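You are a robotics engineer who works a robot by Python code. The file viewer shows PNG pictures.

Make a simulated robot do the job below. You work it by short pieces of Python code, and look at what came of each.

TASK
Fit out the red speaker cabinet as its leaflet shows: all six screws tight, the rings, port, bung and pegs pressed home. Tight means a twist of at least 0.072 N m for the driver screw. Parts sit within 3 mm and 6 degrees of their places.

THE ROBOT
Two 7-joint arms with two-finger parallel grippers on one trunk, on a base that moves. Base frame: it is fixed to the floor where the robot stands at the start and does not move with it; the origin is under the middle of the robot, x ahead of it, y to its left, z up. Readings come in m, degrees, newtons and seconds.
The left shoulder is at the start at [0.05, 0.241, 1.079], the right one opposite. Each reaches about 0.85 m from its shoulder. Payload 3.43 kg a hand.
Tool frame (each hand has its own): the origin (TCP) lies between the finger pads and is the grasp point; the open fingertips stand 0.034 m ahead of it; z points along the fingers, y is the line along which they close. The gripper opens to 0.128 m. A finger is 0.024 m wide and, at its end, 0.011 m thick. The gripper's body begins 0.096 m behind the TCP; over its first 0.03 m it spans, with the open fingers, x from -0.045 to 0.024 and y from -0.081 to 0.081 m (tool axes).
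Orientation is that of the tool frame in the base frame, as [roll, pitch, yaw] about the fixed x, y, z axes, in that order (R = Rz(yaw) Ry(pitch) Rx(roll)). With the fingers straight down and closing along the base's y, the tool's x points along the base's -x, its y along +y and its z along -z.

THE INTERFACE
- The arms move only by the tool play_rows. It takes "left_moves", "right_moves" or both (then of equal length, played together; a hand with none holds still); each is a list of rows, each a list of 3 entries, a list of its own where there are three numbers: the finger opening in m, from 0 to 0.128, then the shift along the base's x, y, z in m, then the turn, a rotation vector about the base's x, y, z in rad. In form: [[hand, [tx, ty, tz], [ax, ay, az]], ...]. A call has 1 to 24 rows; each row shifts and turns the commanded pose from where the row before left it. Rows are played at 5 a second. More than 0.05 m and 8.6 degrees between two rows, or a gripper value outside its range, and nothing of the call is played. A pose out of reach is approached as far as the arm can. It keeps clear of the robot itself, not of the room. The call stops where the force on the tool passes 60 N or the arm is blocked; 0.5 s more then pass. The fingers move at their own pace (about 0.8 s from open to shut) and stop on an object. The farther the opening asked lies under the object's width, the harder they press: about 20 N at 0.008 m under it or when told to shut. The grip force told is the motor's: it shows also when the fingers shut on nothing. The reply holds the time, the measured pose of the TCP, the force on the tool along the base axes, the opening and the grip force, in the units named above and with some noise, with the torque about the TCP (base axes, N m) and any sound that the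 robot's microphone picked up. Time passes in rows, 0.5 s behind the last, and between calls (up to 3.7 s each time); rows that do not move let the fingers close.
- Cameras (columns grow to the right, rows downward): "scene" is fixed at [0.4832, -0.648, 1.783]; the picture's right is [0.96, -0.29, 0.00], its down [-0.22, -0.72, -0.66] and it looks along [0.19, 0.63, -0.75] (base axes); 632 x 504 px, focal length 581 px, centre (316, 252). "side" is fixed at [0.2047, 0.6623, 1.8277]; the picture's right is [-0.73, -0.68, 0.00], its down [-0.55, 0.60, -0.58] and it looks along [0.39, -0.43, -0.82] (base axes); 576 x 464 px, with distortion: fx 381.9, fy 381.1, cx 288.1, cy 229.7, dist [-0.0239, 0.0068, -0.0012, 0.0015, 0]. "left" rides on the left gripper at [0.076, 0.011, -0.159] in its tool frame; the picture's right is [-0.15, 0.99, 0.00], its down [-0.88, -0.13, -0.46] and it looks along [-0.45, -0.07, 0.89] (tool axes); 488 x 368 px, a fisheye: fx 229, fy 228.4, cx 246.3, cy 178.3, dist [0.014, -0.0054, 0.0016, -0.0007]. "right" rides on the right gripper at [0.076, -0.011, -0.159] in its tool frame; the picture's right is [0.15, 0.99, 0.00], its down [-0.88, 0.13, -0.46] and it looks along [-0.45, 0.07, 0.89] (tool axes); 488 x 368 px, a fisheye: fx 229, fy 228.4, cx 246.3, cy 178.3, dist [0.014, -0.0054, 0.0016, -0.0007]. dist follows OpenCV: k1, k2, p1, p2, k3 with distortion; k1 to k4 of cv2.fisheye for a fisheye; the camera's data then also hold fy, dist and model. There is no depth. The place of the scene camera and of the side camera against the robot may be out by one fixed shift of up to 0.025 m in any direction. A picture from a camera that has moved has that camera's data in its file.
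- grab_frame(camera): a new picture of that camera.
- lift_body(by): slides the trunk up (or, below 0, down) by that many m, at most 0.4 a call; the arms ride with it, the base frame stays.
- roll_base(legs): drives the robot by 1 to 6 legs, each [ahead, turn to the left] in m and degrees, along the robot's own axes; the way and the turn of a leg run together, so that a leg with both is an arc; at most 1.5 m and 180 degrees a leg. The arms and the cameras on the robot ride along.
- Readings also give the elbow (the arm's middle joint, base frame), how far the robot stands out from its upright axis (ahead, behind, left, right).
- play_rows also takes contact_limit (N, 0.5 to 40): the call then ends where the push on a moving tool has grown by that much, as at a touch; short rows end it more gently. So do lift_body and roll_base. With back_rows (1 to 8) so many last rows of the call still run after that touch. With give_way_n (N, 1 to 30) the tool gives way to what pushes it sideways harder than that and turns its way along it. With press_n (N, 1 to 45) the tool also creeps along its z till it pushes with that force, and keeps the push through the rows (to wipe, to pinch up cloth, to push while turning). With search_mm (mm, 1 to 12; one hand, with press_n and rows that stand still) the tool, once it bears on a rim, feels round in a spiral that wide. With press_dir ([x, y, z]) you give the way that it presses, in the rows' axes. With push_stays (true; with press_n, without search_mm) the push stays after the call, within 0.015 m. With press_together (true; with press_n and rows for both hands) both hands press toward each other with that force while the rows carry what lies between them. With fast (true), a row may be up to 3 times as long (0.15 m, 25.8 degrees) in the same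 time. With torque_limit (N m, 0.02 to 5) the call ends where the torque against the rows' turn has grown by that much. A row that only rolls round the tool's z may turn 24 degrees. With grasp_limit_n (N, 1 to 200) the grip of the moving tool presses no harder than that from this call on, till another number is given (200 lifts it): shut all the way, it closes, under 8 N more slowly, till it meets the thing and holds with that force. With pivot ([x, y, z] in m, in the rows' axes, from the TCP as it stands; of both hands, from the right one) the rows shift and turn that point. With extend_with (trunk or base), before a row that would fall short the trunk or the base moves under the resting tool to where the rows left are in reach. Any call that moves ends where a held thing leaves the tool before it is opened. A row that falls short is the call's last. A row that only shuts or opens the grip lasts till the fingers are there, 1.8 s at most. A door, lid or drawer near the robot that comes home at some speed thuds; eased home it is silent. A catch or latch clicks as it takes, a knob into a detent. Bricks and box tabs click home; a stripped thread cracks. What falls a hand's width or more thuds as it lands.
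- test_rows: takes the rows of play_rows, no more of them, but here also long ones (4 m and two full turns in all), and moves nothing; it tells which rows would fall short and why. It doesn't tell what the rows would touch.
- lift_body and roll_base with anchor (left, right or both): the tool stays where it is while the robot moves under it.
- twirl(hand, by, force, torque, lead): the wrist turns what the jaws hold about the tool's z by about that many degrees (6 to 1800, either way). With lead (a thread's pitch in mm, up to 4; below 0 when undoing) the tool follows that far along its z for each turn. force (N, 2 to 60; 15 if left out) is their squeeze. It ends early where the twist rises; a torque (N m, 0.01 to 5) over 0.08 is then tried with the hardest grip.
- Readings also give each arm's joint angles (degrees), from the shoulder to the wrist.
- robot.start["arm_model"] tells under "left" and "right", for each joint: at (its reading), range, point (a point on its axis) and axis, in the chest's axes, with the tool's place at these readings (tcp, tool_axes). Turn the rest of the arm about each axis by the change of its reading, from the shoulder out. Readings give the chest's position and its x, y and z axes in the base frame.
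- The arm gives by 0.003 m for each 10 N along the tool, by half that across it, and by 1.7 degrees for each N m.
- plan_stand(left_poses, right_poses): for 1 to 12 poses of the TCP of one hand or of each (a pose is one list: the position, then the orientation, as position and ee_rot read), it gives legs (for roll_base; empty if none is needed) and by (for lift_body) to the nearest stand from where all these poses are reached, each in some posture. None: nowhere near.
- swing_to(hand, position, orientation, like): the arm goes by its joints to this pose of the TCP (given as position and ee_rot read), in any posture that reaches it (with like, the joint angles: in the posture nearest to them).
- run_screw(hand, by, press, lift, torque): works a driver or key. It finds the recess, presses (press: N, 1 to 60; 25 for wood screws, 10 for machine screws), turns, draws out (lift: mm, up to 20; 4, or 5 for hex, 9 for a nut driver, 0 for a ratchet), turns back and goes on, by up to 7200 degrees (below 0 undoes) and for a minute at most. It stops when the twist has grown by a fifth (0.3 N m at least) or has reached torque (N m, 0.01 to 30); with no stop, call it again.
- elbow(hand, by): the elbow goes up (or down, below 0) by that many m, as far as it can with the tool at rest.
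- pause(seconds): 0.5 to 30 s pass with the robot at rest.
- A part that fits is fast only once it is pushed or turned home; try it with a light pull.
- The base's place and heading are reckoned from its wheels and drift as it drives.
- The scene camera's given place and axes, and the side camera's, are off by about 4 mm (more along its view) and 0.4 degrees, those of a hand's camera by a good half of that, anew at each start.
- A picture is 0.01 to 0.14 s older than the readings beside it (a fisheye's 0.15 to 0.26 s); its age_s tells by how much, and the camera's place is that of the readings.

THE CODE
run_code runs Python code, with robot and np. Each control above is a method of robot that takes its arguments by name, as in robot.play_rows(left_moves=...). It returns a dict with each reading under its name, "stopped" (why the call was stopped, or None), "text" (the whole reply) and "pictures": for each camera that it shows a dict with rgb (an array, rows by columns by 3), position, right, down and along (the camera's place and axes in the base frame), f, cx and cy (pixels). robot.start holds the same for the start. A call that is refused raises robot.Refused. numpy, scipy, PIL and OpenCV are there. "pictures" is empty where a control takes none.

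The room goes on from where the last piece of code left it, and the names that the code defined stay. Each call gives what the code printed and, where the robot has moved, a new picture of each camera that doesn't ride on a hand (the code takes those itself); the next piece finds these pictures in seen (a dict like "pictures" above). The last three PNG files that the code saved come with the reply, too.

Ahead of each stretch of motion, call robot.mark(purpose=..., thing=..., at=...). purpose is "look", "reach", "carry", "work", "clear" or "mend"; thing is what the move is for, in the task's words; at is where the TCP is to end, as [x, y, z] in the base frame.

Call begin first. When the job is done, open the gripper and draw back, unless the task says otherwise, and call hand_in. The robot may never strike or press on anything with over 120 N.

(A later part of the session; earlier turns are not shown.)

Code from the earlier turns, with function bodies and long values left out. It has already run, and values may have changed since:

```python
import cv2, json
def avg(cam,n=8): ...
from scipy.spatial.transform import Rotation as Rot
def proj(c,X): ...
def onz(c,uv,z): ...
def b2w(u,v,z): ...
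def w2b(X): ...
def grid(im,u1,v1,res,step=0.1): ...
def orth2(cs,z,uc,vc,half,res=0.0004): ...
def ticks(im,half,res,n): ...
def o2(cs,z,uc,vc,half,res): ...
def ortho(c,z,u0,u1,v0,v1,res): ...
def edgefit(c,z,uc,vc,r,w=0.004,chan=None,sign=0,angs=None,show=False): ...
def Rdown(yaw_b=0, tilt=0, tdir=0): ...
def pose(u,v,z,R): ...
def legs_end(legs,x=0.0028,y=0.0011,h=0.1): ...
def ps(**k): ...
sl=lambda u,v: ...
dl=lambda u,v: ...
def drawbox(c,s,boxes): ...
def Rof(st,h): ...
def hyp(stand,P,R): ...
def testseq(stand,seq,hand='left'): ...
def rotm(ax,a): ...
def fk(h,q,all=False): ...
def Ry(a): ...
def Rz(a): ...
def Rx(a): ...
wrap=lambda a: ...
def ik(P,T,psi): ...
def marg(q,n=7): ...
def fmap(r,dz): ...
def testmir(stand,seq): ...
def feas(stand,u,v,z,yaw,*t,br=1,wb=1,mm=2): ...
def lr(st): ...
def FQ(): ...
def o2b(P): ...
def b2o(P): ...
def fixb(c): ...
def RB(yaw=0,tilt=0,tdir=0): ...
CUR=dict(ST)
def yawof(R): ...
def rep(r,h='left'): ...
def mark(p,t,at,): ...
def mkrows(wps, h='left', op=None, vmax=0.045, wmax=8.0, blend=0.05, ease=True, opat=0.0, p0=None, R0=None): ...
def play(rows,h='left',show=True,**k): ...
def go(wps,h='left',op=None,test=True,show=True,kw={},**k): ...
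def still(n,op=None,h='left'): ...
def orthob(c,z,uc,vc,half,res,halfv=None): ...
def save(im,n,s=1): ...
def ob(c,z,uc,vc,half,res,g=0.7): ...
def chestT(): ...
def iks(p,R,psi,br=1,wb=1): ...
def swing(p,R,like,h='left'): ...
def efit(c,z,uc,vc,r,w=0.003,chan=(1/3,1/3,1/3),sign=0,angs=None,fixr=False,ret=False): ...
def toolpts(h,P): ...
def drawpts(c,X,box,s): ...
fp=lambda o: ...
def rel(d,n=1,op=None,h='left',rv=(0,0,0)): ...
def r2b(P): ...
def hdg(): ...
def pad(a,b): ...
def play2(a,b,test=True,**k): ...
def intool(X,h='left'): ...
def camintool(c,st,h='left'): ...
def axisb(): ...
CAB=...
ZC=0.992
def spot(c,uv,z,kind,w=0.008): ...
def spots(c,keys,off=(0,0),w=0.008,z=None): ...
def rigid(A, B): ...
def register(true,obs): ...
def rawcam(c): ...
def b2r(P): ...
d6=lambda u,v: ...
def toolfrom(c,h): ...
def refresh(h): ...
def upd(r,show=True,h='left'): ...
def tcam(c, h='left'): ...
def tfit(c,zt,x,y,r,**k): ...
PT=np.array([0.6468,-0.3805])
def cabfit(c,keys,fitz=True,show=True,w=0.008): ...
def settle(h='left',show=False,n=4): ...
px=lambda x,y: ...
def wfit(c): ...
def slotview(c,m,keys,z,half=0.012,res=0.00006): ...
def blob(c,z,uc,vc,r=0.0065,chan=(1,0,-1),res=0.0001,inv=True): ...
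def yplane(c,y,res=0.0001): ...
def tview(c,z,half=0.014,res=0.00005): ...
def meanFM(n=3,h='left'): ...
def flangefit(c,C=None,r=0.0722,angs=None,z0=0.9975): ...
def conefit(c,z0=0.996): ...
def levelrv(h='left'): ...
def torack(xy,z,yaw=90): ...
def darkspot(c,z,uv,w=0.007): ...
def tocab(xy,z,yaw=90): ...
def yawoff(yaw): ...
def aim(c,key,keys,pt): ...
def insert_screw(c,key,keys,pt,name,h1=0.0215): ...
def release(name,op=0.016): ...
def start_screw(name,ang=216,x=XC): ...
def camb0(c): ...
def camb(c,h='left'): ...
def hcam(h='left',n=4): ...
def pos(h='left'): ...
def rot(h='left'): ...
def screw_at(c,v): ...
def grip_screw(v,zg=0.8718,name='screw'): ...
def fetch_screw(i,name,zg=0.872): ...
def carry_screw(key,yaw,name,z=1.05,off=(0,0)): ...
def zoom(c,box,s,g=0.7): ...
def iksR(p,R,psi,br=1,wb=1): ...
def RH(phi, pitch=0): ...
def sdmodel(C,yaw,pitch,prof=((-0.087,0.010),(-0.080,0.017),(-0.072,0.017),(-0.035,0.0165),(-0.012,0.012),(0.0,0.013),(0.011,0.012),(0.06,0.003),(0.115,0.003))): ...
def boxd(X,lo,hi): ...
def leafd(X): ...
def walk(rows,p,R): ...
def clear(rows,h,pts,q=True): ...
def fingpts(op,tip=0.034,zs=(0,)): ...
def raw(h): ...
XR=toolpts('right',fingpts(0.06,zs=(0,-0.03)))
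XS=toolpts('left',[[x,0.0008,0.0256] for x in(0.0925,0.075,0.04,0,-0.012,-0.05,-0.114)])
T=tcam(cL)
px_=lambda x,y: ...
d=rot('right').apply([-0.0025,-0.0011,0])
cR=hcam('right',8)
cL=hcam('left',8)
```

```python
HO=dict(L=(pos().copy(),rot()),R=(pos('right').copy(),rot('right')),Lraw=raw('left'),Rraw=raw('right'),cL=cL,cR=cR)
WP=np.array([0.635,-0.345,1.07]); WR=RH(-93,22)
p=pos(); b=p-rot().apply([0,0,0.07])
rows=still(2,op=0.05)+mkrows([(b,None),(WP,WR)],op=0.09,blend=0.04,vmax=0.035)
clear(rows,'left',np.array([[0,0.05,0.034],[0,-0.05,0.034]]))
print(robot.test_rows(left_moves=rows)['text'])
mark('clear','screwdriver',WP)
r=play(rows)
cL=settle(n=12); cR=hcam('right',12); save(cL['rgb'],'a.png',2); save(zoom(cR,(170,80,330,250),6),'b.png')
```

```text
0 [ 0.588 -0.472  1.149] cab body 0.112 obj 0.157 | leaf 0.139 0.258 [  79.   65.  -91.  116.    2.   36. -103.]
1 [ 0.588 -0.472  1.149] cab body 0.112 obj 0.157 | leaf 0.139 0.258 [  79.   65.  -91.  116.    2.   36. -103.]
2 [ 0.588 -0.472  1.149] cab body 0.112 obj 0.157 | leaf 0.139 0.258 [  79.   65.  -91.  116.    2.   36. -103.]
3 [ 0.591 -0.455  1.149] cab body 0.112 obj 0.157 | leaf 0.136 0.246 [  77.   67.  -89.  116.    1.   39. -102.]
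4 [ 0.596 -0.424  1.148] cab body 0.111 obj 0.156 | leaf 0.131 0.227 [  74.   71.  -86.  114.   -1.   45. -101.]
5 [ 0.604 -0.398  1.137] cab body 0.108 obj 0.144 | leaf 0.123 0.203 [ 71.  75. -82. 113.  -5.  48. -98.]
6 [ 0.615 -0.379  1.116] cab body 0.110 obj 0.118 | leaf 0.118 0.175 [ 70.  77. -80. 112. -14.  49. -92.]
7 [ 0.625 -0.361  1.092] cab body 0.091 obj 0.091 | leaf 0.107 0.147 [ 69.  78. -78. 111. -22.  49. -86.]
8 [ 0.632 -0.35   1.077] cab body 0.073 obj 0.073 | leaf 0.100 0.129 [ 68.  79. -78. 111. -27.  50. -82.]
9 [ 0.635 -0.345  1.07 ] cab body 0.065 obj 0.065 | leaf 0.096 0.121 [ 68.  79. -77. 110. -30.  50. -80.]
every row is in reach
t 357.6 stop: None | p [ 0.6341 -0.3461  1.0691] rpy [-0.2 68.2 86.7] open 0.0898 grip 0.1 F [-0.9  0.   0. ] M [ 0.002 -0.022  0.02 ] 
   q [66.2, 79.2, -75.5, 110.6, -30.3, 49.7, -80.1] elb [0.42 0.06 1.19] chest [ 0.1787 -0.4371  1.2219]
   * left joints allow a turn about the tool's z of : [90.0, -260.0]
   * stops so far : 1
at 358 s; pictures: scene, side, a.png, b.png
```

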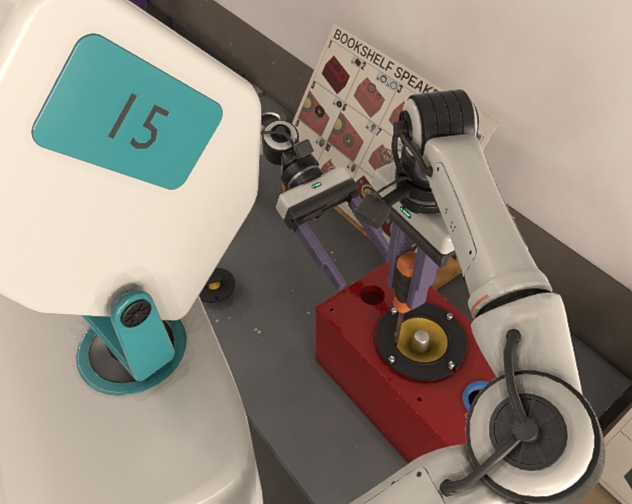

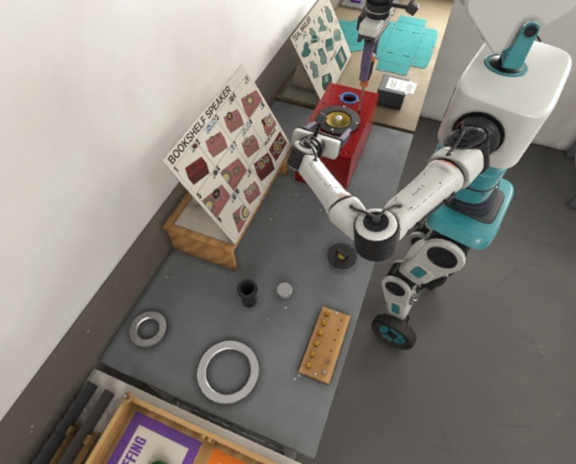

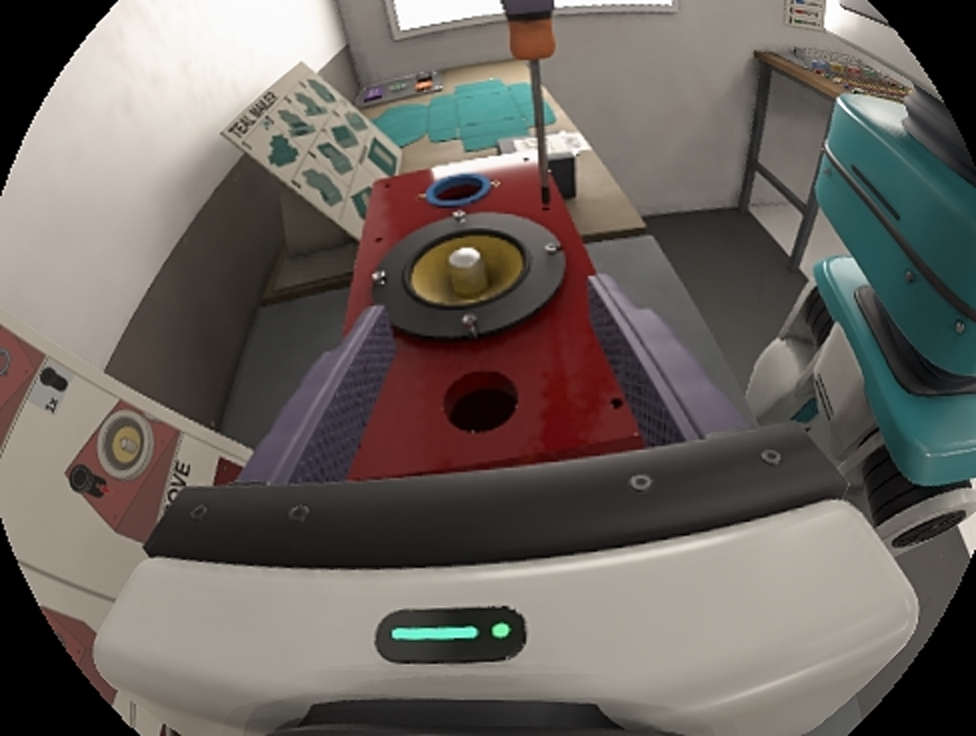

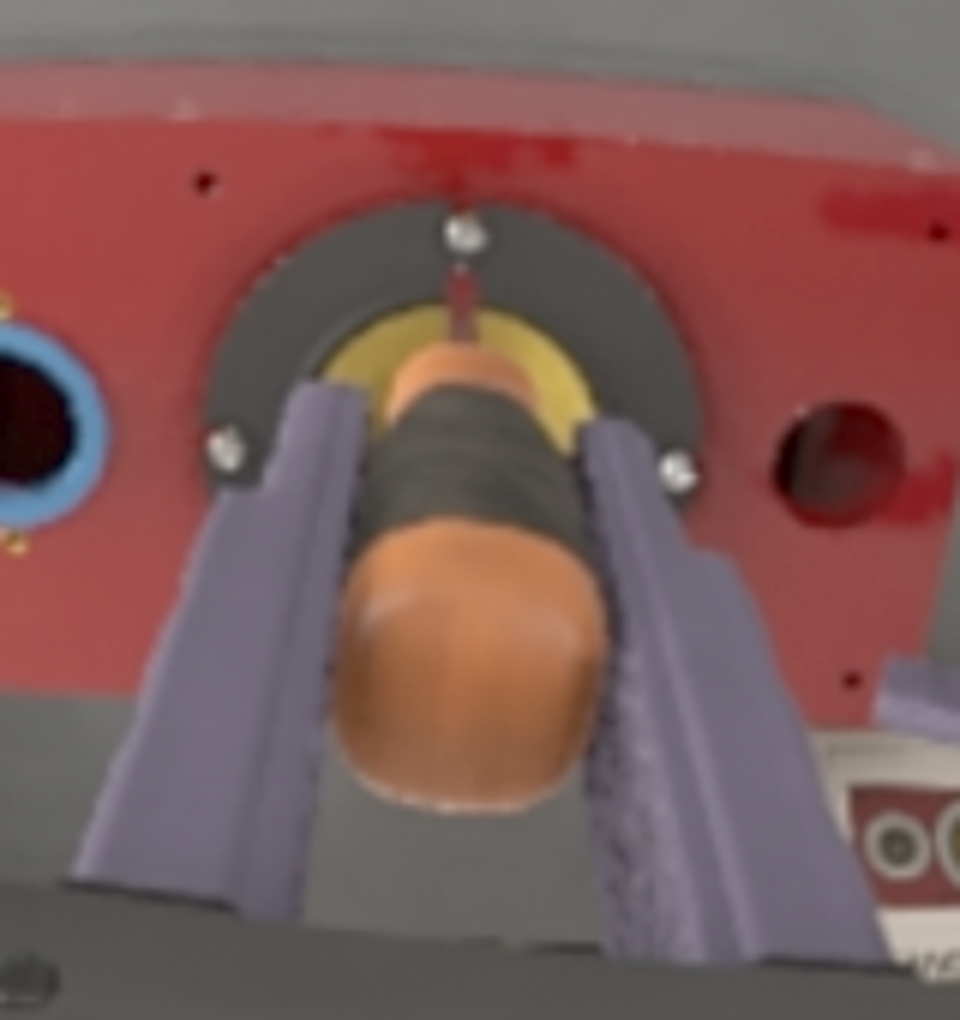

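```python
def camfix(c,keys,show=True,w=0.008):
    m,q,uv=cabfit(c,keys,show=show,w=w); c0=np.array([0.6468,-0.52,0]); Ri=Rz(-q[2]); d=dict(c)
    d['position']=Ri@(c['position']-c0-[q[0],q[1],q[3]])+c0
    for k in('right','down','along'): d[k]=Ri@np.array(c[k])
    return d
def vplane(c,P,dirn,z0,z1,half=0.012,res=0.0001):
    s=np.arange(-half,half,res); zs=np.arange(z1,z0,-res); zz,ss=np.meshgrid(zs,s,indexing='ij')
    X=np.c_[P[0]+dirn[0]*ss.ravel(),P[1]+dirn[1]*ss.ravel(),zz.ravel()]
    p=proj(c,X).reshape(len(zs),len(s),2).astype(np.float32)
    im=cv2.remap(c['rgb'],p[...,0],p[...,1],cv2.INTER_CUBIC); im=cv2.convertScaleAbs((im/255.)**.6*255)
    n=im.shape[1]//2
    for y in range(0,im.shape[0],20): cv2.line(im,(n,y),(n,y+5),(0,255,0),1)
    for z in np.arange(ZC,z1,0.005):
        y=int(round((z1-z)/res)); cv2.line(im,(0,y),(25 if round((z-ZC)*200)%2==0 else 12,y),(0,255,0),1)
    return im
fL=camfix(cL,['h1','h4','h6','tn','tf']); fR=camfix(cR,['h1','h2','h3','tf'])
print(efit(fL,ZC,*PT,0.021,chan=(1,0,0),sign=1),efit(fR,ZC,*PT,0.021,chan=(1,0,0),sign=1))
P=CAB['wn']
save(np.hstack([vplane(fL,P,(1,0),0.985,1.09),vplane(fR,P,(0,1),0.985,1.09),vplane(camfix(fixb(avg('scene')),['h1','h3']),P,(0.6,-0.8),0.985,1.09)]),'a.png')
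save(np.hstack([vplane(fL,CAB[k],(1,0),0.985,1.02,res=0.00006) for k in('wl','wf','wr')]),'b.png')
```

```text
cab du,dv mm [-0.35  3.19] deg -0.131 dz 0.07 {'h1': [0.02, -0.05], 'h4': [-0.13, -0.08], 'h6': [0.15, -0.11], 'tn': [0.36, 0.06], 'tf': [-1.82, 1.14]}
cab du,dv mm [-2.79 -2.26] deg -0.071 dz 0.16 {'h1': [-0.2, 0.0], 'h2': [0.07, 0.13], 'h3': [0.02, -0.32], 'tf': [0.06, 0.1]}
[ 0.6465 -0.3805  0.0211  0.15   90.    ] [ 0.6469 -0.3803  0.0207  0.1969 90.    ]
cab du,dv mm [-0.24 -0.42] deg -0.048 dz 0.97 {'h1': [0.0, 0.0], 'h3': [0.0, 0.0]}
at 358 s; pictures: a.png, b.png
```

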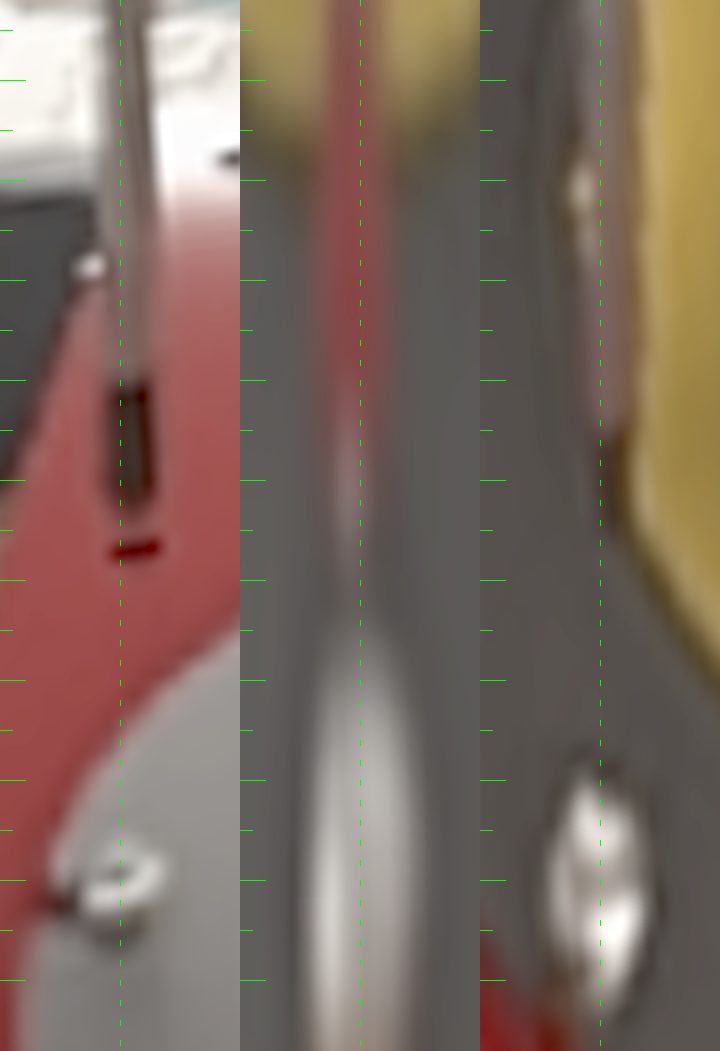

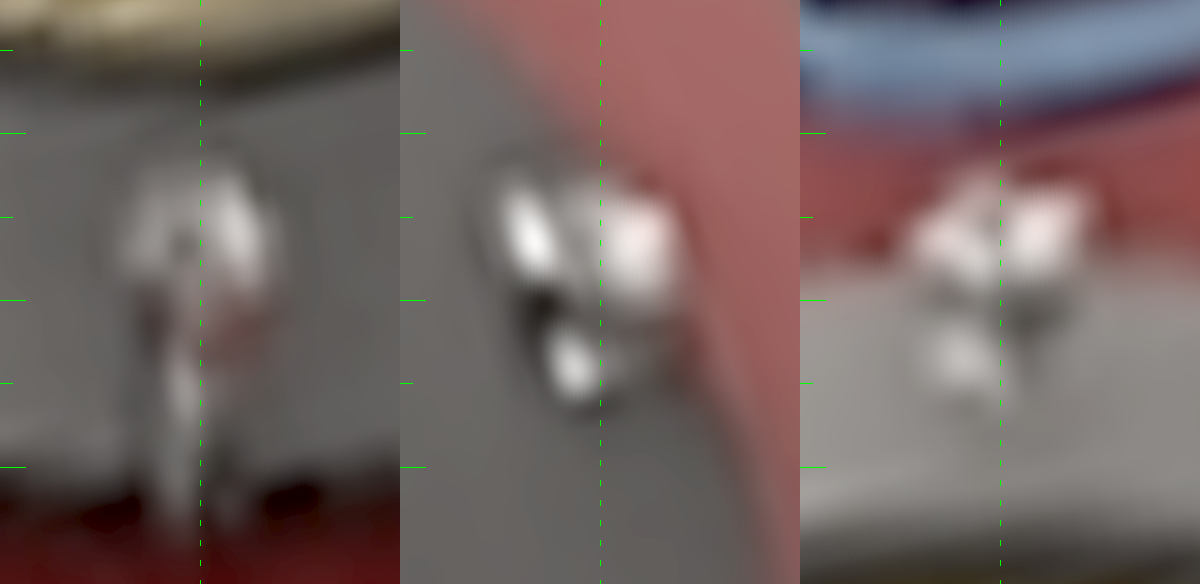

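```python
def look2(key,z1=1.04,rk=['h1','h2','h3','tf'],lk=['h1','h4','h6','tn'],name='a.png',res=0.00006):
    global cL,cR,fL,fR
    cL=hcam('left',12); cR=hcam('right',12)
    fL=camfix(cL,lk); fR=camfix(cR,rk); P=CAB[key]
    save(np.hstack([vplane(fL,P,(1,0),0.985,z1,res=res),vplane(fR,P,(0,1),0.985,z1,res=res)]),name)
d=np.array([-0.001,0.0006,-0.027])
mark('carry','screwdriver',pos('right')+d)
r=play(rel(d*0.7,2,h='right')+rel(d*0.3,2,h='right'),'right',contact_limit=4)
upd(robot.pause(seconds=0.5),True,'right')
look2('wn',1.05)
```

```text
t 359.8 stop: None | p [ 0.5808 -0.4984  1.1766] rpy [ 0.1 -0.  -5.2] open 0.0294 grip 20.1 F [ 0.3 -0.4  0.1] M [-0.008  0.035  0.02 ] 
   q [117.9, 6.6, -89.8, 82.3, -62.8, 96.7, -110.0] elb [ 0.44 -0.76  1.37] chest [ 0.1787 -0.4371  1.2219]
   * right joints allow a turn about the tool's z of : [320.0, -60.0]
   * stops so far : 1
t 360.3 stop: None | p [ 0.5808 -0.4984  1.1762] rpy [ 0.1 -0.  -5.2] open 0.0294 grip 20.2 F [ 0.6 -0.2  0.1] M [0.017 0.015 0.01 ] 
   q [117.9, 6.6, -89.8, 82.4, -62.8, 96.7, -110.0] elb [ 0.44 -0.76  1.37] chest [ 0.1787 -0.4371  1.2219]
   * left_mean force : [-0.18, 0.04, -0.06]
   * right_mean force : [0.02, 0.01, 0.16]
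   * stops so far : 1
cab du,dv mm [-0.36  3.04] deg -0.127 dz -0.08 {'h1': [0.04, -0.0], 'h4': [-0.09, -0.07], 'h6': [0.14, -0.08], 'tn': [-0.1, 0.27]}
cab du,dv mm [-2.54 -2.63] deg -0.536 dz 0.63 {'h1': [0.06, -0.04], 'h2': [-0.55, 0.06], 'h3': [-0.05, -1.49], 'tf': [0.32, 0.87]}
at 360 s; pictures: scene, side, a.png
```

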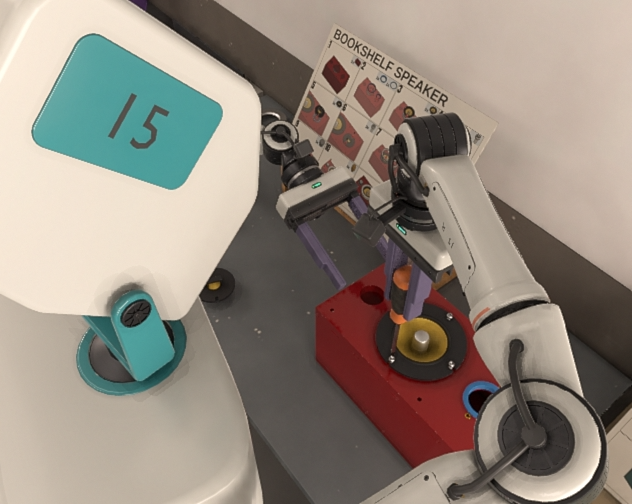

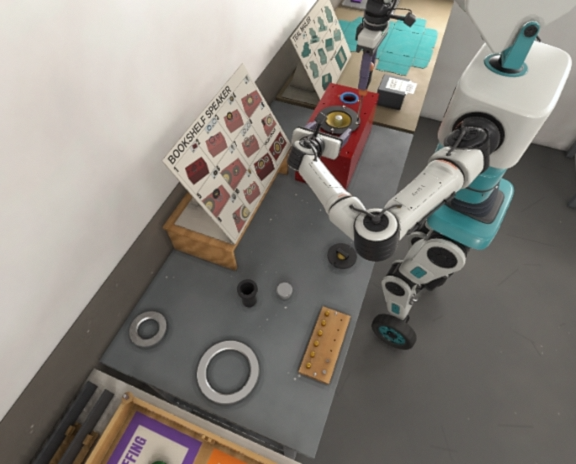

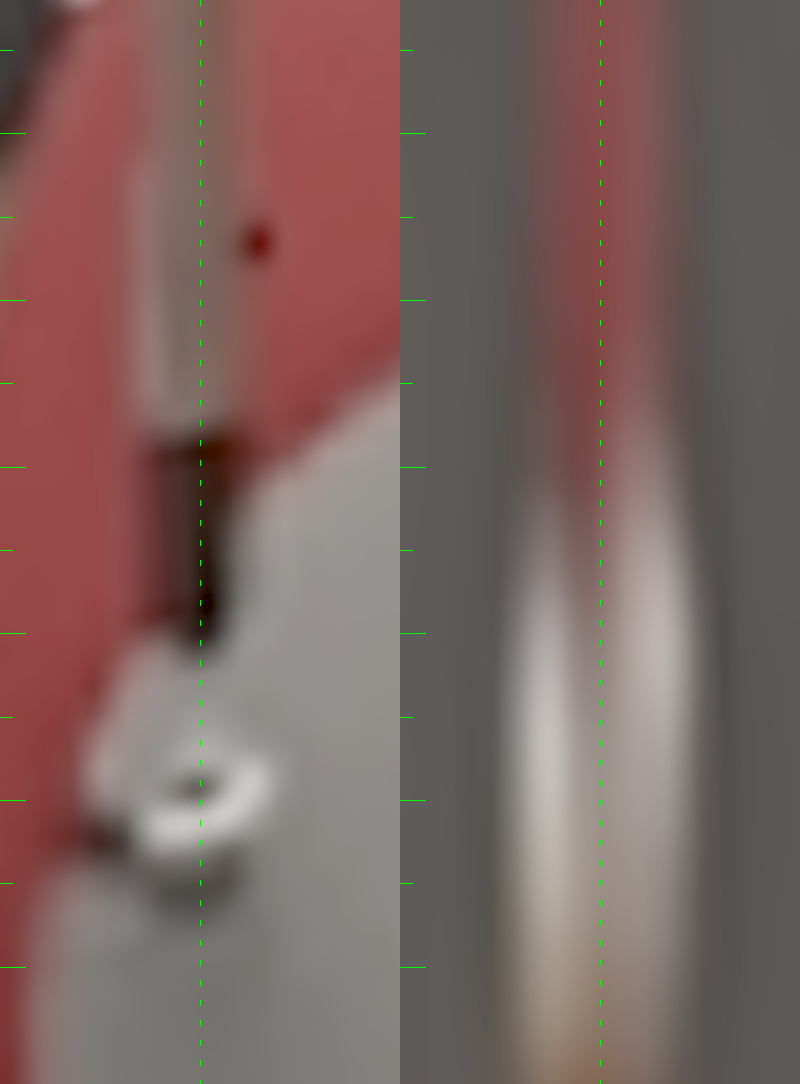

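```python
AIM={'wn':(pos('right').copy(),rot('right'))}
mark('work','screw',pos('right')-[0,0,0.012])
r=upd(robot.run_screw(hand='right',by=3000,press=10,lift=5,torque=0.115),True,'right'); print(r['text'])
cL=hcam('left',12); fL=camfix(cL,['h1','h4','h6','tn']); save(vplane(fL,CAB['wn'],(1,0),0.985,1.05,res=0.00008),'a.png'); save(cL['rgb'],'b.png',2)
```

```text
t 380.1 stop: the twist has grown | p [ 0.5803 -0.4957  1.1648] rpy [  0.2  -0.3 -61. ] open 0.0294 grip 19.9 F [ 0.3 -0.6  0.3] M [ 0.006 -0.013 -0.02 ] 
   q [121.2, 6.4, -95.6, 83.8, -59.3, 91.7, -55.3] elb [ 0.43 -0.75  1.38] chest [ 0.1786 -0.4371  1.2217]
   * stops so far : 1
   * turned : 27.0
time: 380.1
left_position: [0.7028, -0.092, 1.0708]
left_ee_rot: [-179.7, -68.1, -72.0]
left_ft_force: [0.1, 0.4, 0.7]
left_moment: [-0.02, 0.03, 0.01]
left_opening: 0.0898
left_grip_force: 0.1
left_joint angles: [66.3, 79.3, -75.4, 110.7, -30.3, 49.7, -80.0]
left_elbow: [0.3538, 0.2109, 1.1972]
right_position: [0.7087, -0.252, 1.1659]
right_ee_rot: [179.8, 0.2, 140.2]
right_ft_force: [0.5, -0.5, 0.3]
right_moment: [0.01, -0.01, -0.02]
right_opening: 0.0294
right_grip_force: 19.9
right_joint angles: [121.2, 6.4, -95.6, 83.8, -59.3, 91.7, -55.3]
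right_elbow: [0.6642, -0.5459, 1.3784]
trunk travel left (down, up): [-0.393, 0.008]
robot x, y, heading: [0.3162, -0.3386, 8.6]
stands out: [0.485, 0.28, 0.605, 0.313]
chest position: [0.3138, -0.3428, 1.2217]
chest axes: [[0.9885, 0.1513, 0.0001], [-0.1513, 0.9885, 0.0001], [-0.0001, -0.0001, 1.0]]
stops so far: 1
turned: 27.0
stopped: the twist has grown
cab du,dv mm [-0.6   3.12] deg -0.188 dz 0.35 {'h1': [0.03, -0.0], 'h4': [-0.08, -0.01], 'h6': [0.23, -0.05], 'tn': [-0.13, 0.06]}
at 380 s; pictures: scene, side, a.png, b.png
```

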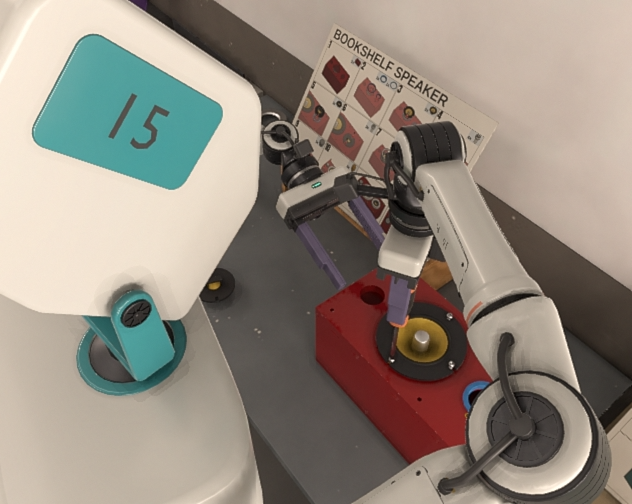

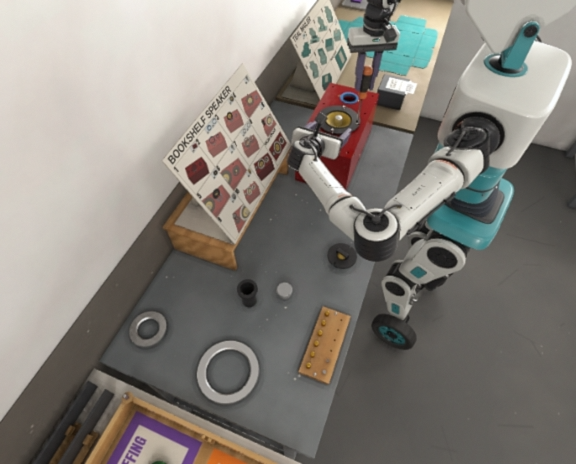

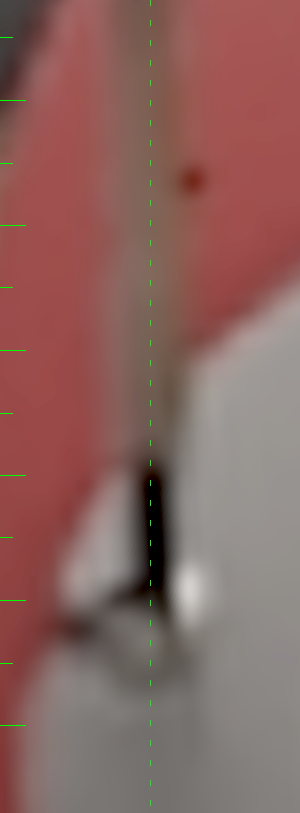

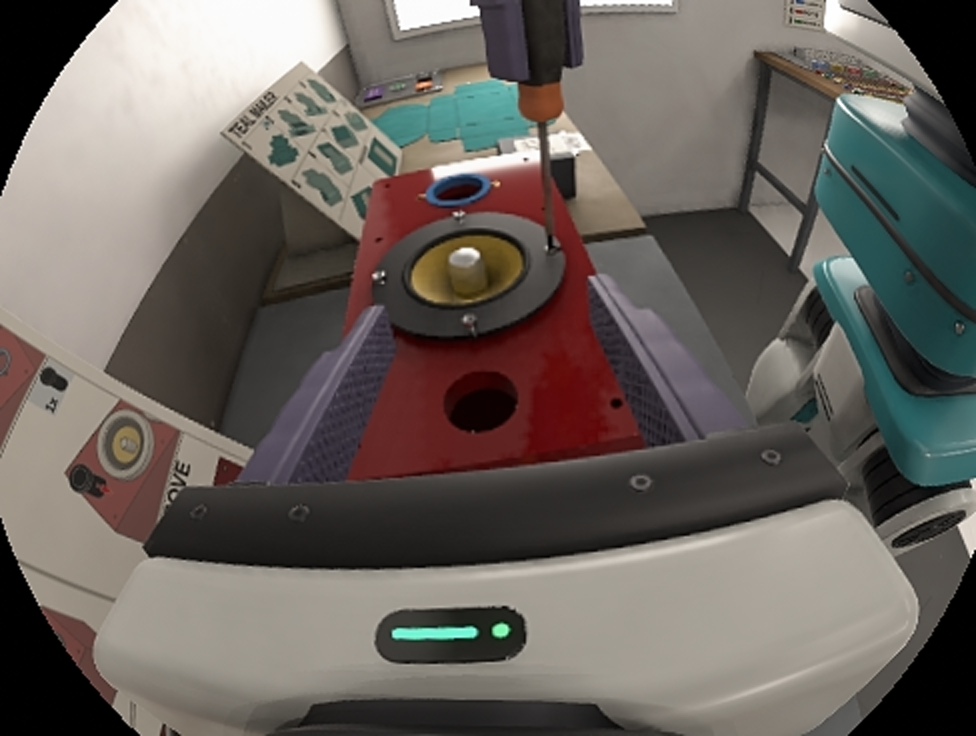

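```python
def mM(h='right',n=3):
    M=[];F=[]
    for i in range(n):
        r=upd(robot.pause(seconds=0.5),False); F.append(r[h+'_mean force']); M.append(r[h+'_moment'])
    print('F',np.round(FQ().inv().apply(np.mean(F,0)),2),'M',np.round(FQ().inv().apply(np.mean(M,0)),3),'Mz',[m[2] for m in M])
mark('work','screw',pos('right'))
r=play(still(2,h='right')+rel((0,0,0),16,h='right',rv=(0,0,-32)),'right',press_n=9,torque_limit=0.1); print(r['text'][-400:])
```

```text
t 381.5 stop: stopped in row 5 (right hand): the torque grew by the amount asked; the commanded pose is now the measured one | p [ 0.5786 -0.4956  1.1653] rpy [  0.4  -0.4 -63.1] open 0.0294 grip 20.2 F [ 0.2  0.7 -0.1] M [-0.002 -0.032  0.   ] 
   q [121.5, 6.5, -95.7, 84.3, -59.3, 91.4, -53.0] elb [ 0.43 -0.76  1.38] chest [ 0.1785 -0.437   1.2217]
   * right joints allow a turn about the tool's z of : [260.0, -120.0]
   * stops so far : 1
   * stopped in row 5 (right hand) : the torque grew by the amount asked; the commanded pose is now the measured one
: [260.0, -120.0]
trunk travel left (down, up): [-0.394, 0.007]
robot x, y, heading: [0.3162, -0.3386, 8.6]
stands out: [0.485, 0.28, 0.605, 0.313]
chest position: [0.3137, -0.3427, 1.2217]
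chest axes: [[0.9885, 0.1513, 0.0001], [-0.1513, 0.9885, 0.0], [-0.0001, 0.0, 1.0]]
stops so far: 1
stopped in row 5 (right hand): the torque grew by the amount asked; the commanded pose is now the measured one
at 381 s; pictures: scene, side
```

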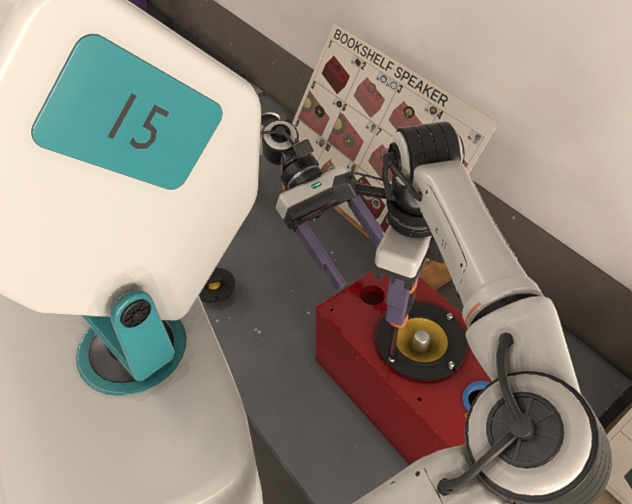

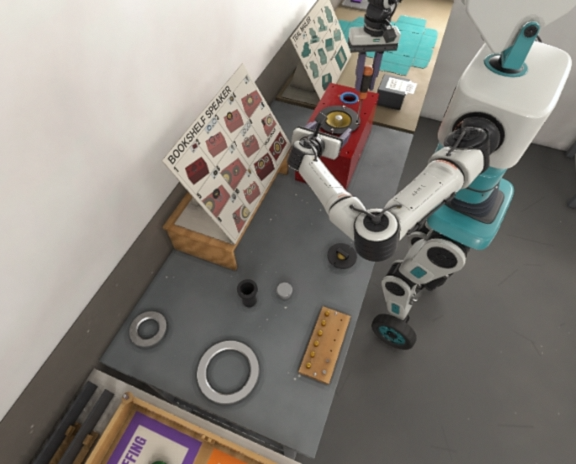

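```python
for i in range(4):
    r=play(still(1,h='right')+rel((0,0,0),2,h='right',rv=(0,0,-0.6))+still(2,h='right'),'right',show=False,press_n=8,push_stays=True)
    M=[r['right_moment'][2]]
    for j in range(2): M.append(upd(robot.pause(seconds=0.5),False)['right_moment'][2])
    print(r['stopped'],np.round(yawof(rot('right')),2),pos('right'),M,CUR['right_mean force'])
    if np.mean(M)>0.085: break
```

```text
None [  0.44  -0.35 -64.17] [ 0.5791 -0.4969  1.1661] [0.04, 0.07, 0.07] [-0.02, 0.19, 6.08]
None [  0.5   -0.21 -64.58] [ 0.5787 -0.4962  1.166 ] [0.07, 0.06, 0.04] [-0.39, 0.16, 8.07]
None [  0.53  -0.16 -65.03] [ 0.5787 -0.4962  1.1646] [0.03, 0.05, 0.02] [-0.6, -0.08, 6.07]
None [  0.27  -0.25 -65.7 ] [ 0.5787 -0.496   1.1665] [0.03, 0.03, 0.03] [-0.67, -0.27, 6.37]
at 390 s; pictures: scene, side
```

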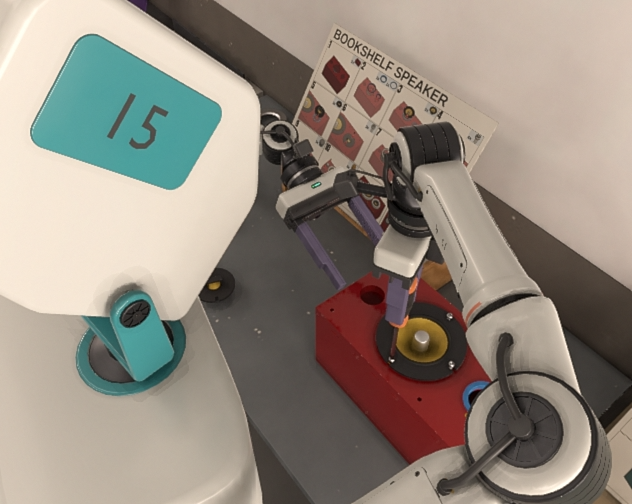

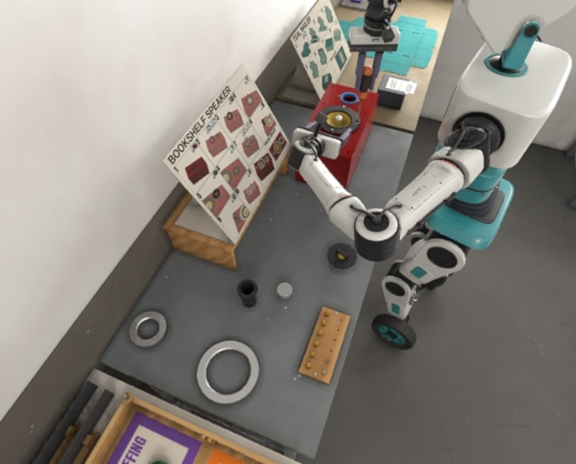

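```python
y0=yawof(rot('right'))[2]
r=play(still(2,h='right')+rel((0,0,0),20,h='right',rv=(0,0,-60)),'right',press_n=10,torque_limit=0.13); print(yawof(rot('right'))[2]-y0)
cL=hcam('left',12); fL=camfix(cL,['h1','h4','h6','tn']); save(vplane(fL,CAB['wn'],(1,0),0.985,1.05,res=0.00008),'a.png')
```

```text
t 395.2 stop: stopped in row 12 (right hand): the torque grew by the amount asked; the commanded pose is now the measured one | p [ 0.58   -0.497   1.1653] rpy [  0.2   0.1 -91.4] open 0.0294 grip 20.4 F [-0.1 -0.2  0.3] M [-0.015  0.017  0.04 ] 
   q [123.7, 6.3, -98.7, 83.8, -56.4, 89.4, -26.4] elb [ 0.42 -0.75  1.39] chest [ 0.178  -0.4368  1.2219]
   * right joints allow a turn about the tool's z of : [230.0, -150.0]
   * stops so far : 1
   * stopped in row 12 (right hand) : the torque grew by the amount asked; the commanded pose is now the measured one
-25.660452042805872
cab du,dv mm [0.71 3.58] deg -0.204 dz 3.58 {'h1': [-0.0, -0.07], 'h4': [-0.26, 0.07], 'h6': [-0.01, -0.08], 'tn': [0.38, 0.13]}
at 395 s; pictures: scene, side, a.png
```

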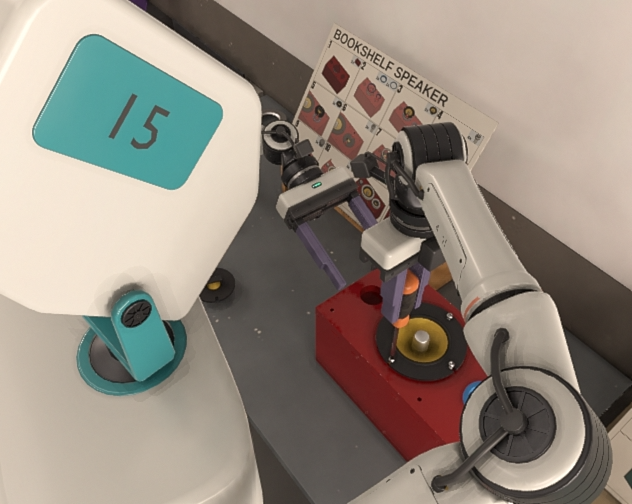

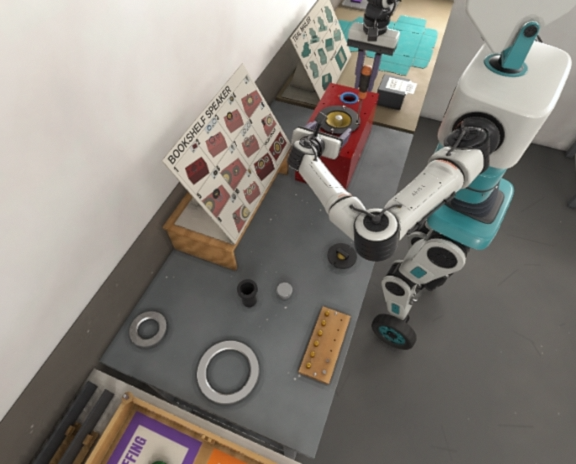

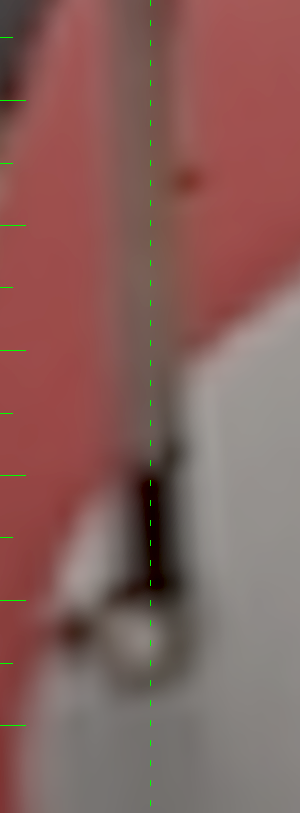

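```python
FIN={'wn':pos('right').copy()}
OFFR=AIM['wn'][0][:2]-np.array(CAB['wn'])+[0.0003,0]
def toscrew(key,z=1.179,yaw=-5,off=(0,0),arc=0.018):
    p=pos('right'); xy=np.array(CAB[key])+OFFR+off; y0=yawof(rot('right'))[2]
    if y0>yaw+60: y0-=360
    mark('carry','screwdriver',(*xy,z))
    zt=z+arc; f=lambda t:RB(y0+(yaw-y0)*t)
    r=go([((p[0],p[1],p[2]+0.012),None),((p[0]*.85+xy[0]*.15,p[1]*.85+xy[1]*.15,zt),f(.15)),((p[0]*.5+xy[0]*.5,p[1]*.5+xy[1]*.5,zt),f(.5)),((xy[0],xy[1],zt-0.004),f(1)),((xy[0],xy[1],z),f(1))],'right',vmax=0.022,blend=0.008)
    upd(robot.pause(seconds=0.5),False); return r
r=toscrew('wf')
look2('wf',1.05,rk=['h1','h3','h5'])
save(cR['rgb'],'b.png',2)
```

```text
t 398.4 stop: None | p [ 0.7081 -0.4978  1.1797] rpy [ 0.3  0.1 -5. ] open 0.0294 grip 20.1 F [ 0.2 -0.3 -0.6] M [ 0.019 -0.007  0.02 ] 
   q [112.3, -14.6, -92.0, 30.9, -71.8, 104.3, -140.1] elb [ 0.46 -0.65  1.33] chest [ 0.178  -0.4366  1.2221]
   * right joints allow a turn about the tool's z of : [290.0, -30.0]
   * stops so far : 1
cab du,dv mm [0.71 3.5 ] deg -0.169 dz 3.03 {'h1': [-0.01, -0.02], 'h4': [-0.04, 0.02], 'h6': [-0.02, 0.06], 'tn': [0.09, -0.05]}
cab du,dv mm [-1.92 -1.1 ] deg -0.015 dz 1.54 {'h1': [-0.01, -0.03], 'h3': [0.05, 0.08], 'h5': [-0.04, -0.05]}
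at 399 s; pictures: scene, side, a.png, b.png
```

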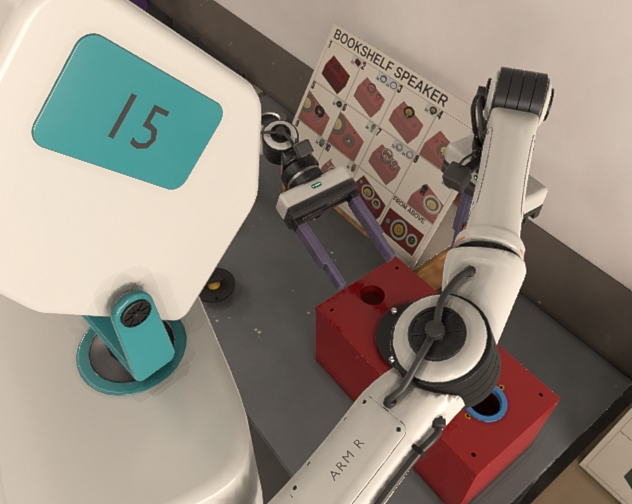

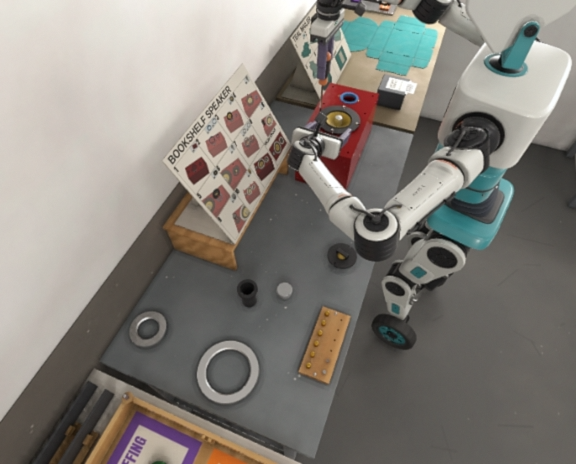

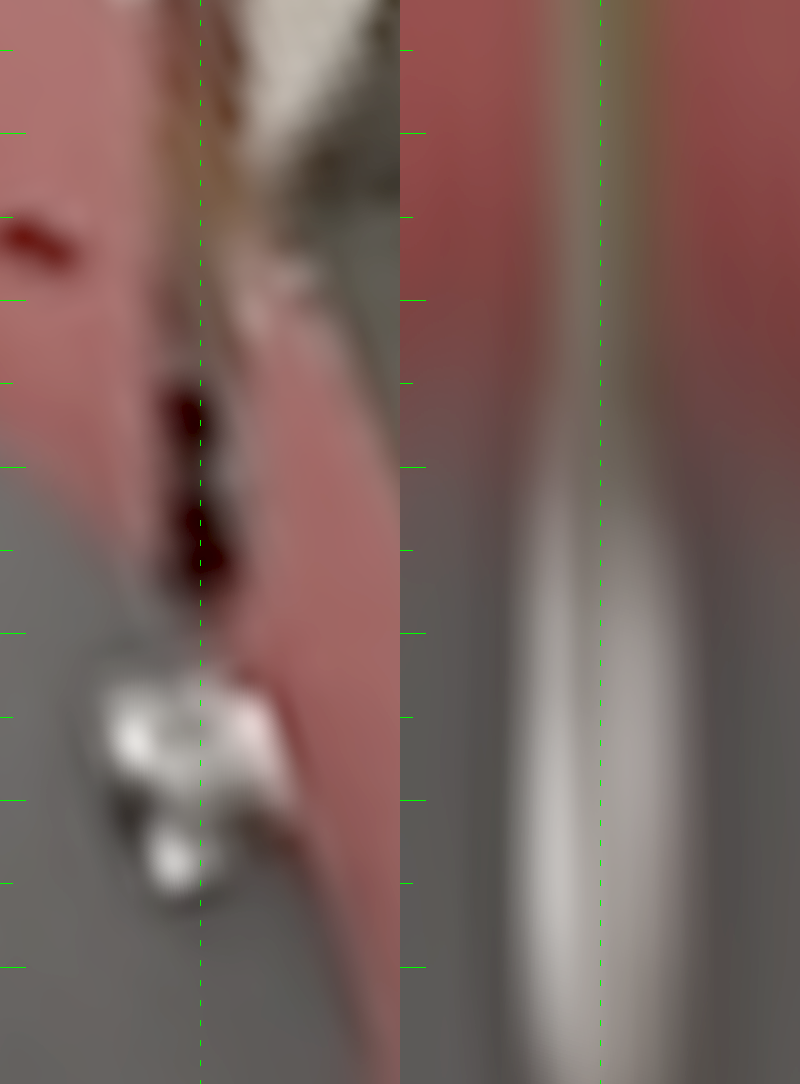

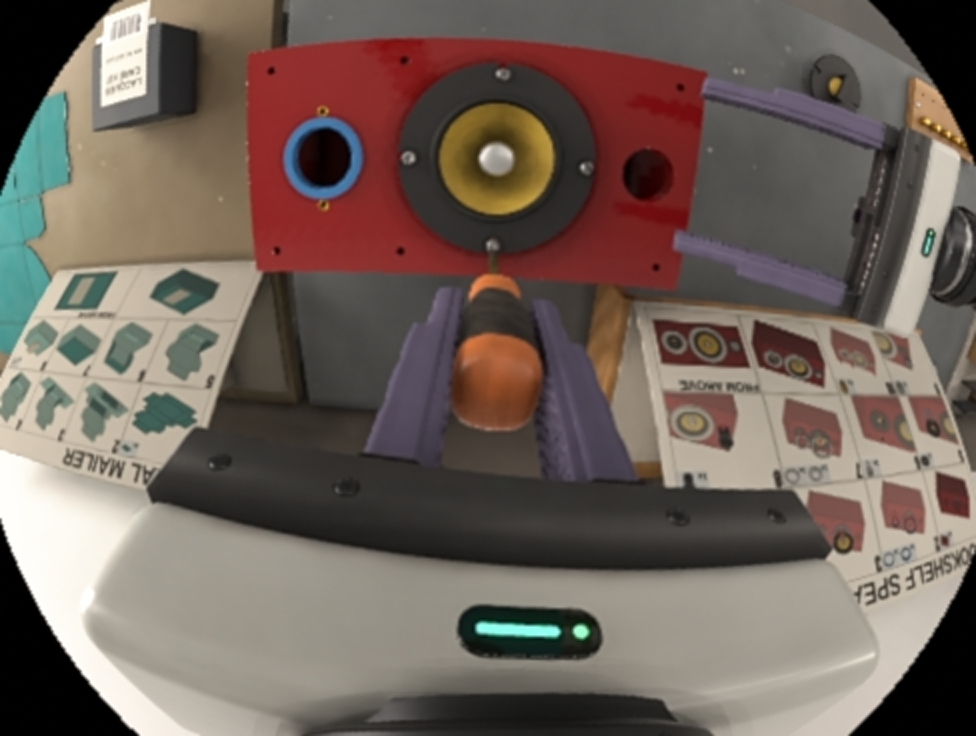

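```python
def runit(key,tq=0.14,by=3600,press=10):
    mark('work','screw',pos('right')-[0,0,0.012])
    r=upd(robot.run_screw(hand='right',by=by,press=press,lift=5,torque=tq),True,'right'); FIN[key]=pos('right').copy()
    c=hcam('left',12); f=camfix(c,['h1','h4','h6','tn']); save(vplane(f,CAB[key],(1,0),0.985,1.05,res=0.00008),'a.png'); return r
r=runit('wf')
```

```text
t 453.4 stop: None | p [ 0.71   -0.4977  1.173 ] rpy [-0.2 -0.1 88.8] open 0.0294 grip 20.1 F [-0.6  1.2 -1.7] M [-0.013 -0.006  0.03 ] 
   q [113.0, -13.8, -95.6, 33.3, -68.4, 102.4, 126.9] elb [ 0.46 -0.65  1.34] chest [ 0.178  -0.4365  1.2221]
   * stops so far : 1
   * turned : 888.0
cab du,dv mm [0.64 3.8 ] deg -0.222 dz 3.28 {'h1': [0.02, 0.03], 'h4': [0.01, -0.08], 'h6': [0.13, 0.05], 'tn': [-0.21, -0.01]}
at 453 s; pictures: scene, side, a.png
```

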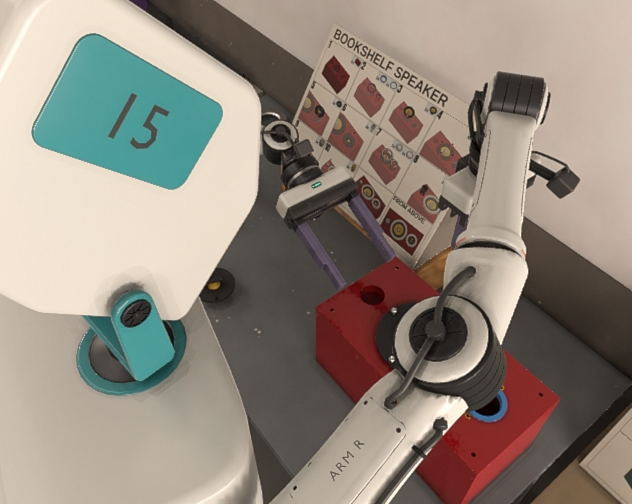

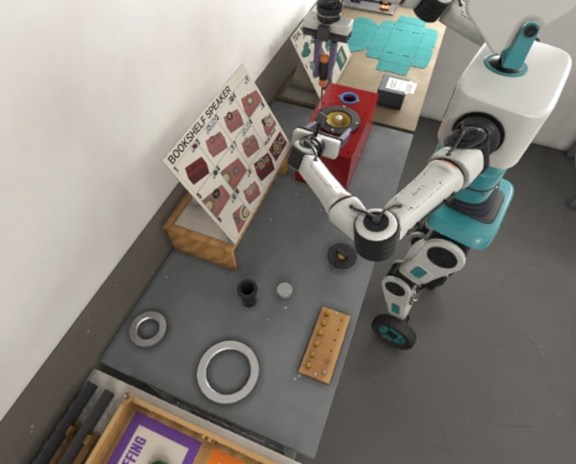

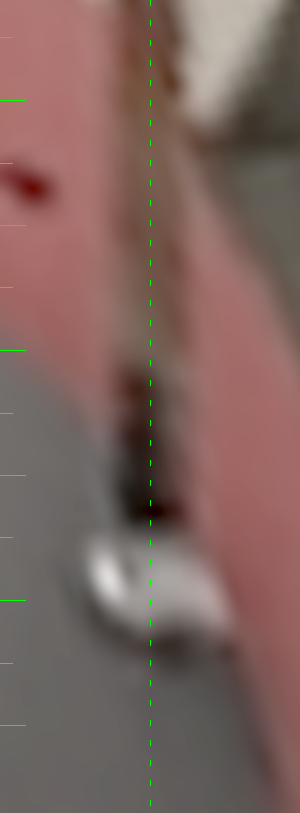

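```python
r=runit('wf')
```

```text
t 490.5 stop: the twist has grown | p [ 0.71   -0.497   1.1652] rpy [ -0.7   0.  155. ] open 0.0294 grip 19.6 F [ 0.7 -0.3 -0.8] M [-0.026 -0.011  0.02 ] 
   q [110.1, -12.2, -89.2, 36.2, -75.2, 103.1, 62.6] elb [ 0.47 -0.66  1.32] chest [ 0.1778 -0.4367  1.2219]
   * stops so far : 1
   * turned : 657.0
cab du,dv mm [0.14 3.28] deg -0.236 dz 3.23 {'h1': [0.0, -0.03], 'h4': [-0.14, 0.35], 'h6': [0.28, -0.01], 'tn': [-0.02, -0.19]}
at 490 s; pictures: scene, side, a.png
```

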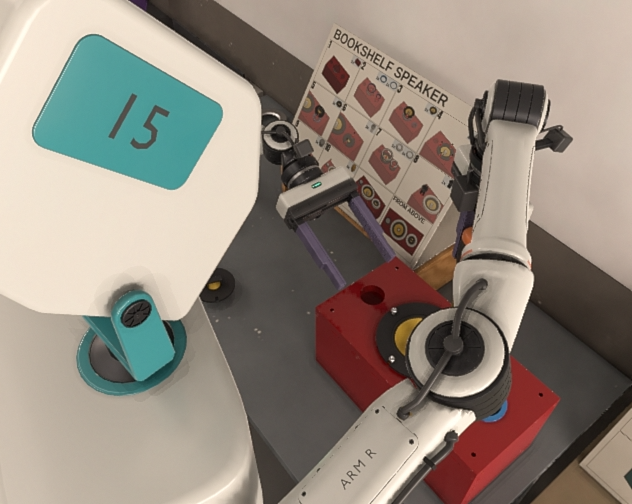

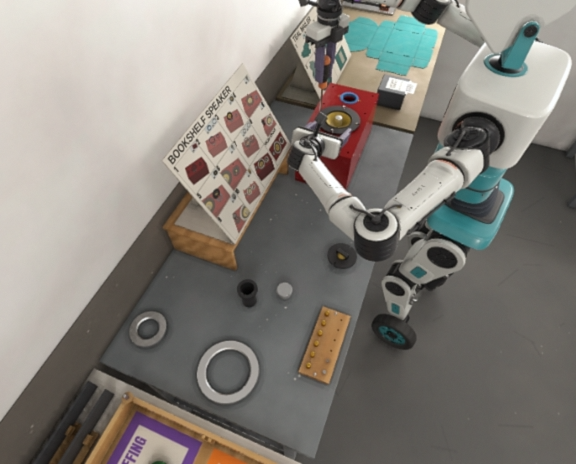

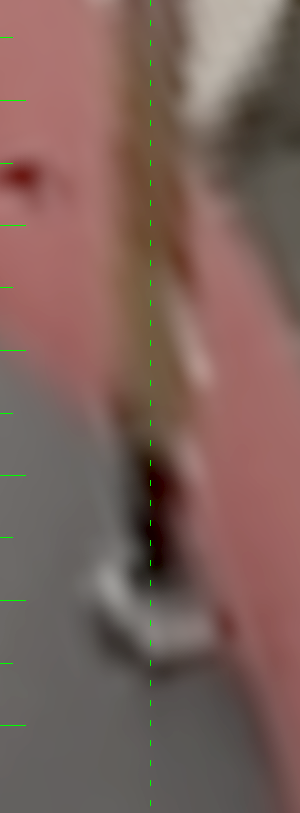

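```python
def snug(tq=0.13,ang=60,n=20):
    y0=yawof(rot('right'))[2]; mark('work','screw',pos('right'))
    r=play(still(2,h='right')+rel((0,0,0),n,h='right',rv=(0,0,-ang)),'right',press_n=10,torque_limit=tq); print('turned',(y0-yawof(rot('right'))[2]+180)%360-180); return r
r=snug()
```

```text
t 491.9 stop: stopped in row 5 (right hand): the torque grew by the amount asked; the commanded pose is now the measured one | p [ 0.7105 -0.4982  1.1656] rpy [ -0.7  -0.1 150.7] open 0.0294 grip 19.8 F [-0.5 -0.1 -1.3] M [0.043 0.026 0.03 ] 
   q [110.1, -12.1, -89.3, 36.3, -74.9, 103.1, 66.9] elb [ 0.47 -0.66  1.32] chest [ 0.178  -0.4367  1.2219]
   * right joints allow a turn about the tool's z of : [100.0, -240.0]
   * stops so far : 1
   * stopped in row 5 (right hand) : the torque grew by the amount asked; the commanded pose is now the measured one
turned 4.300919408283562
at 492 s; pictures: scene, side
```

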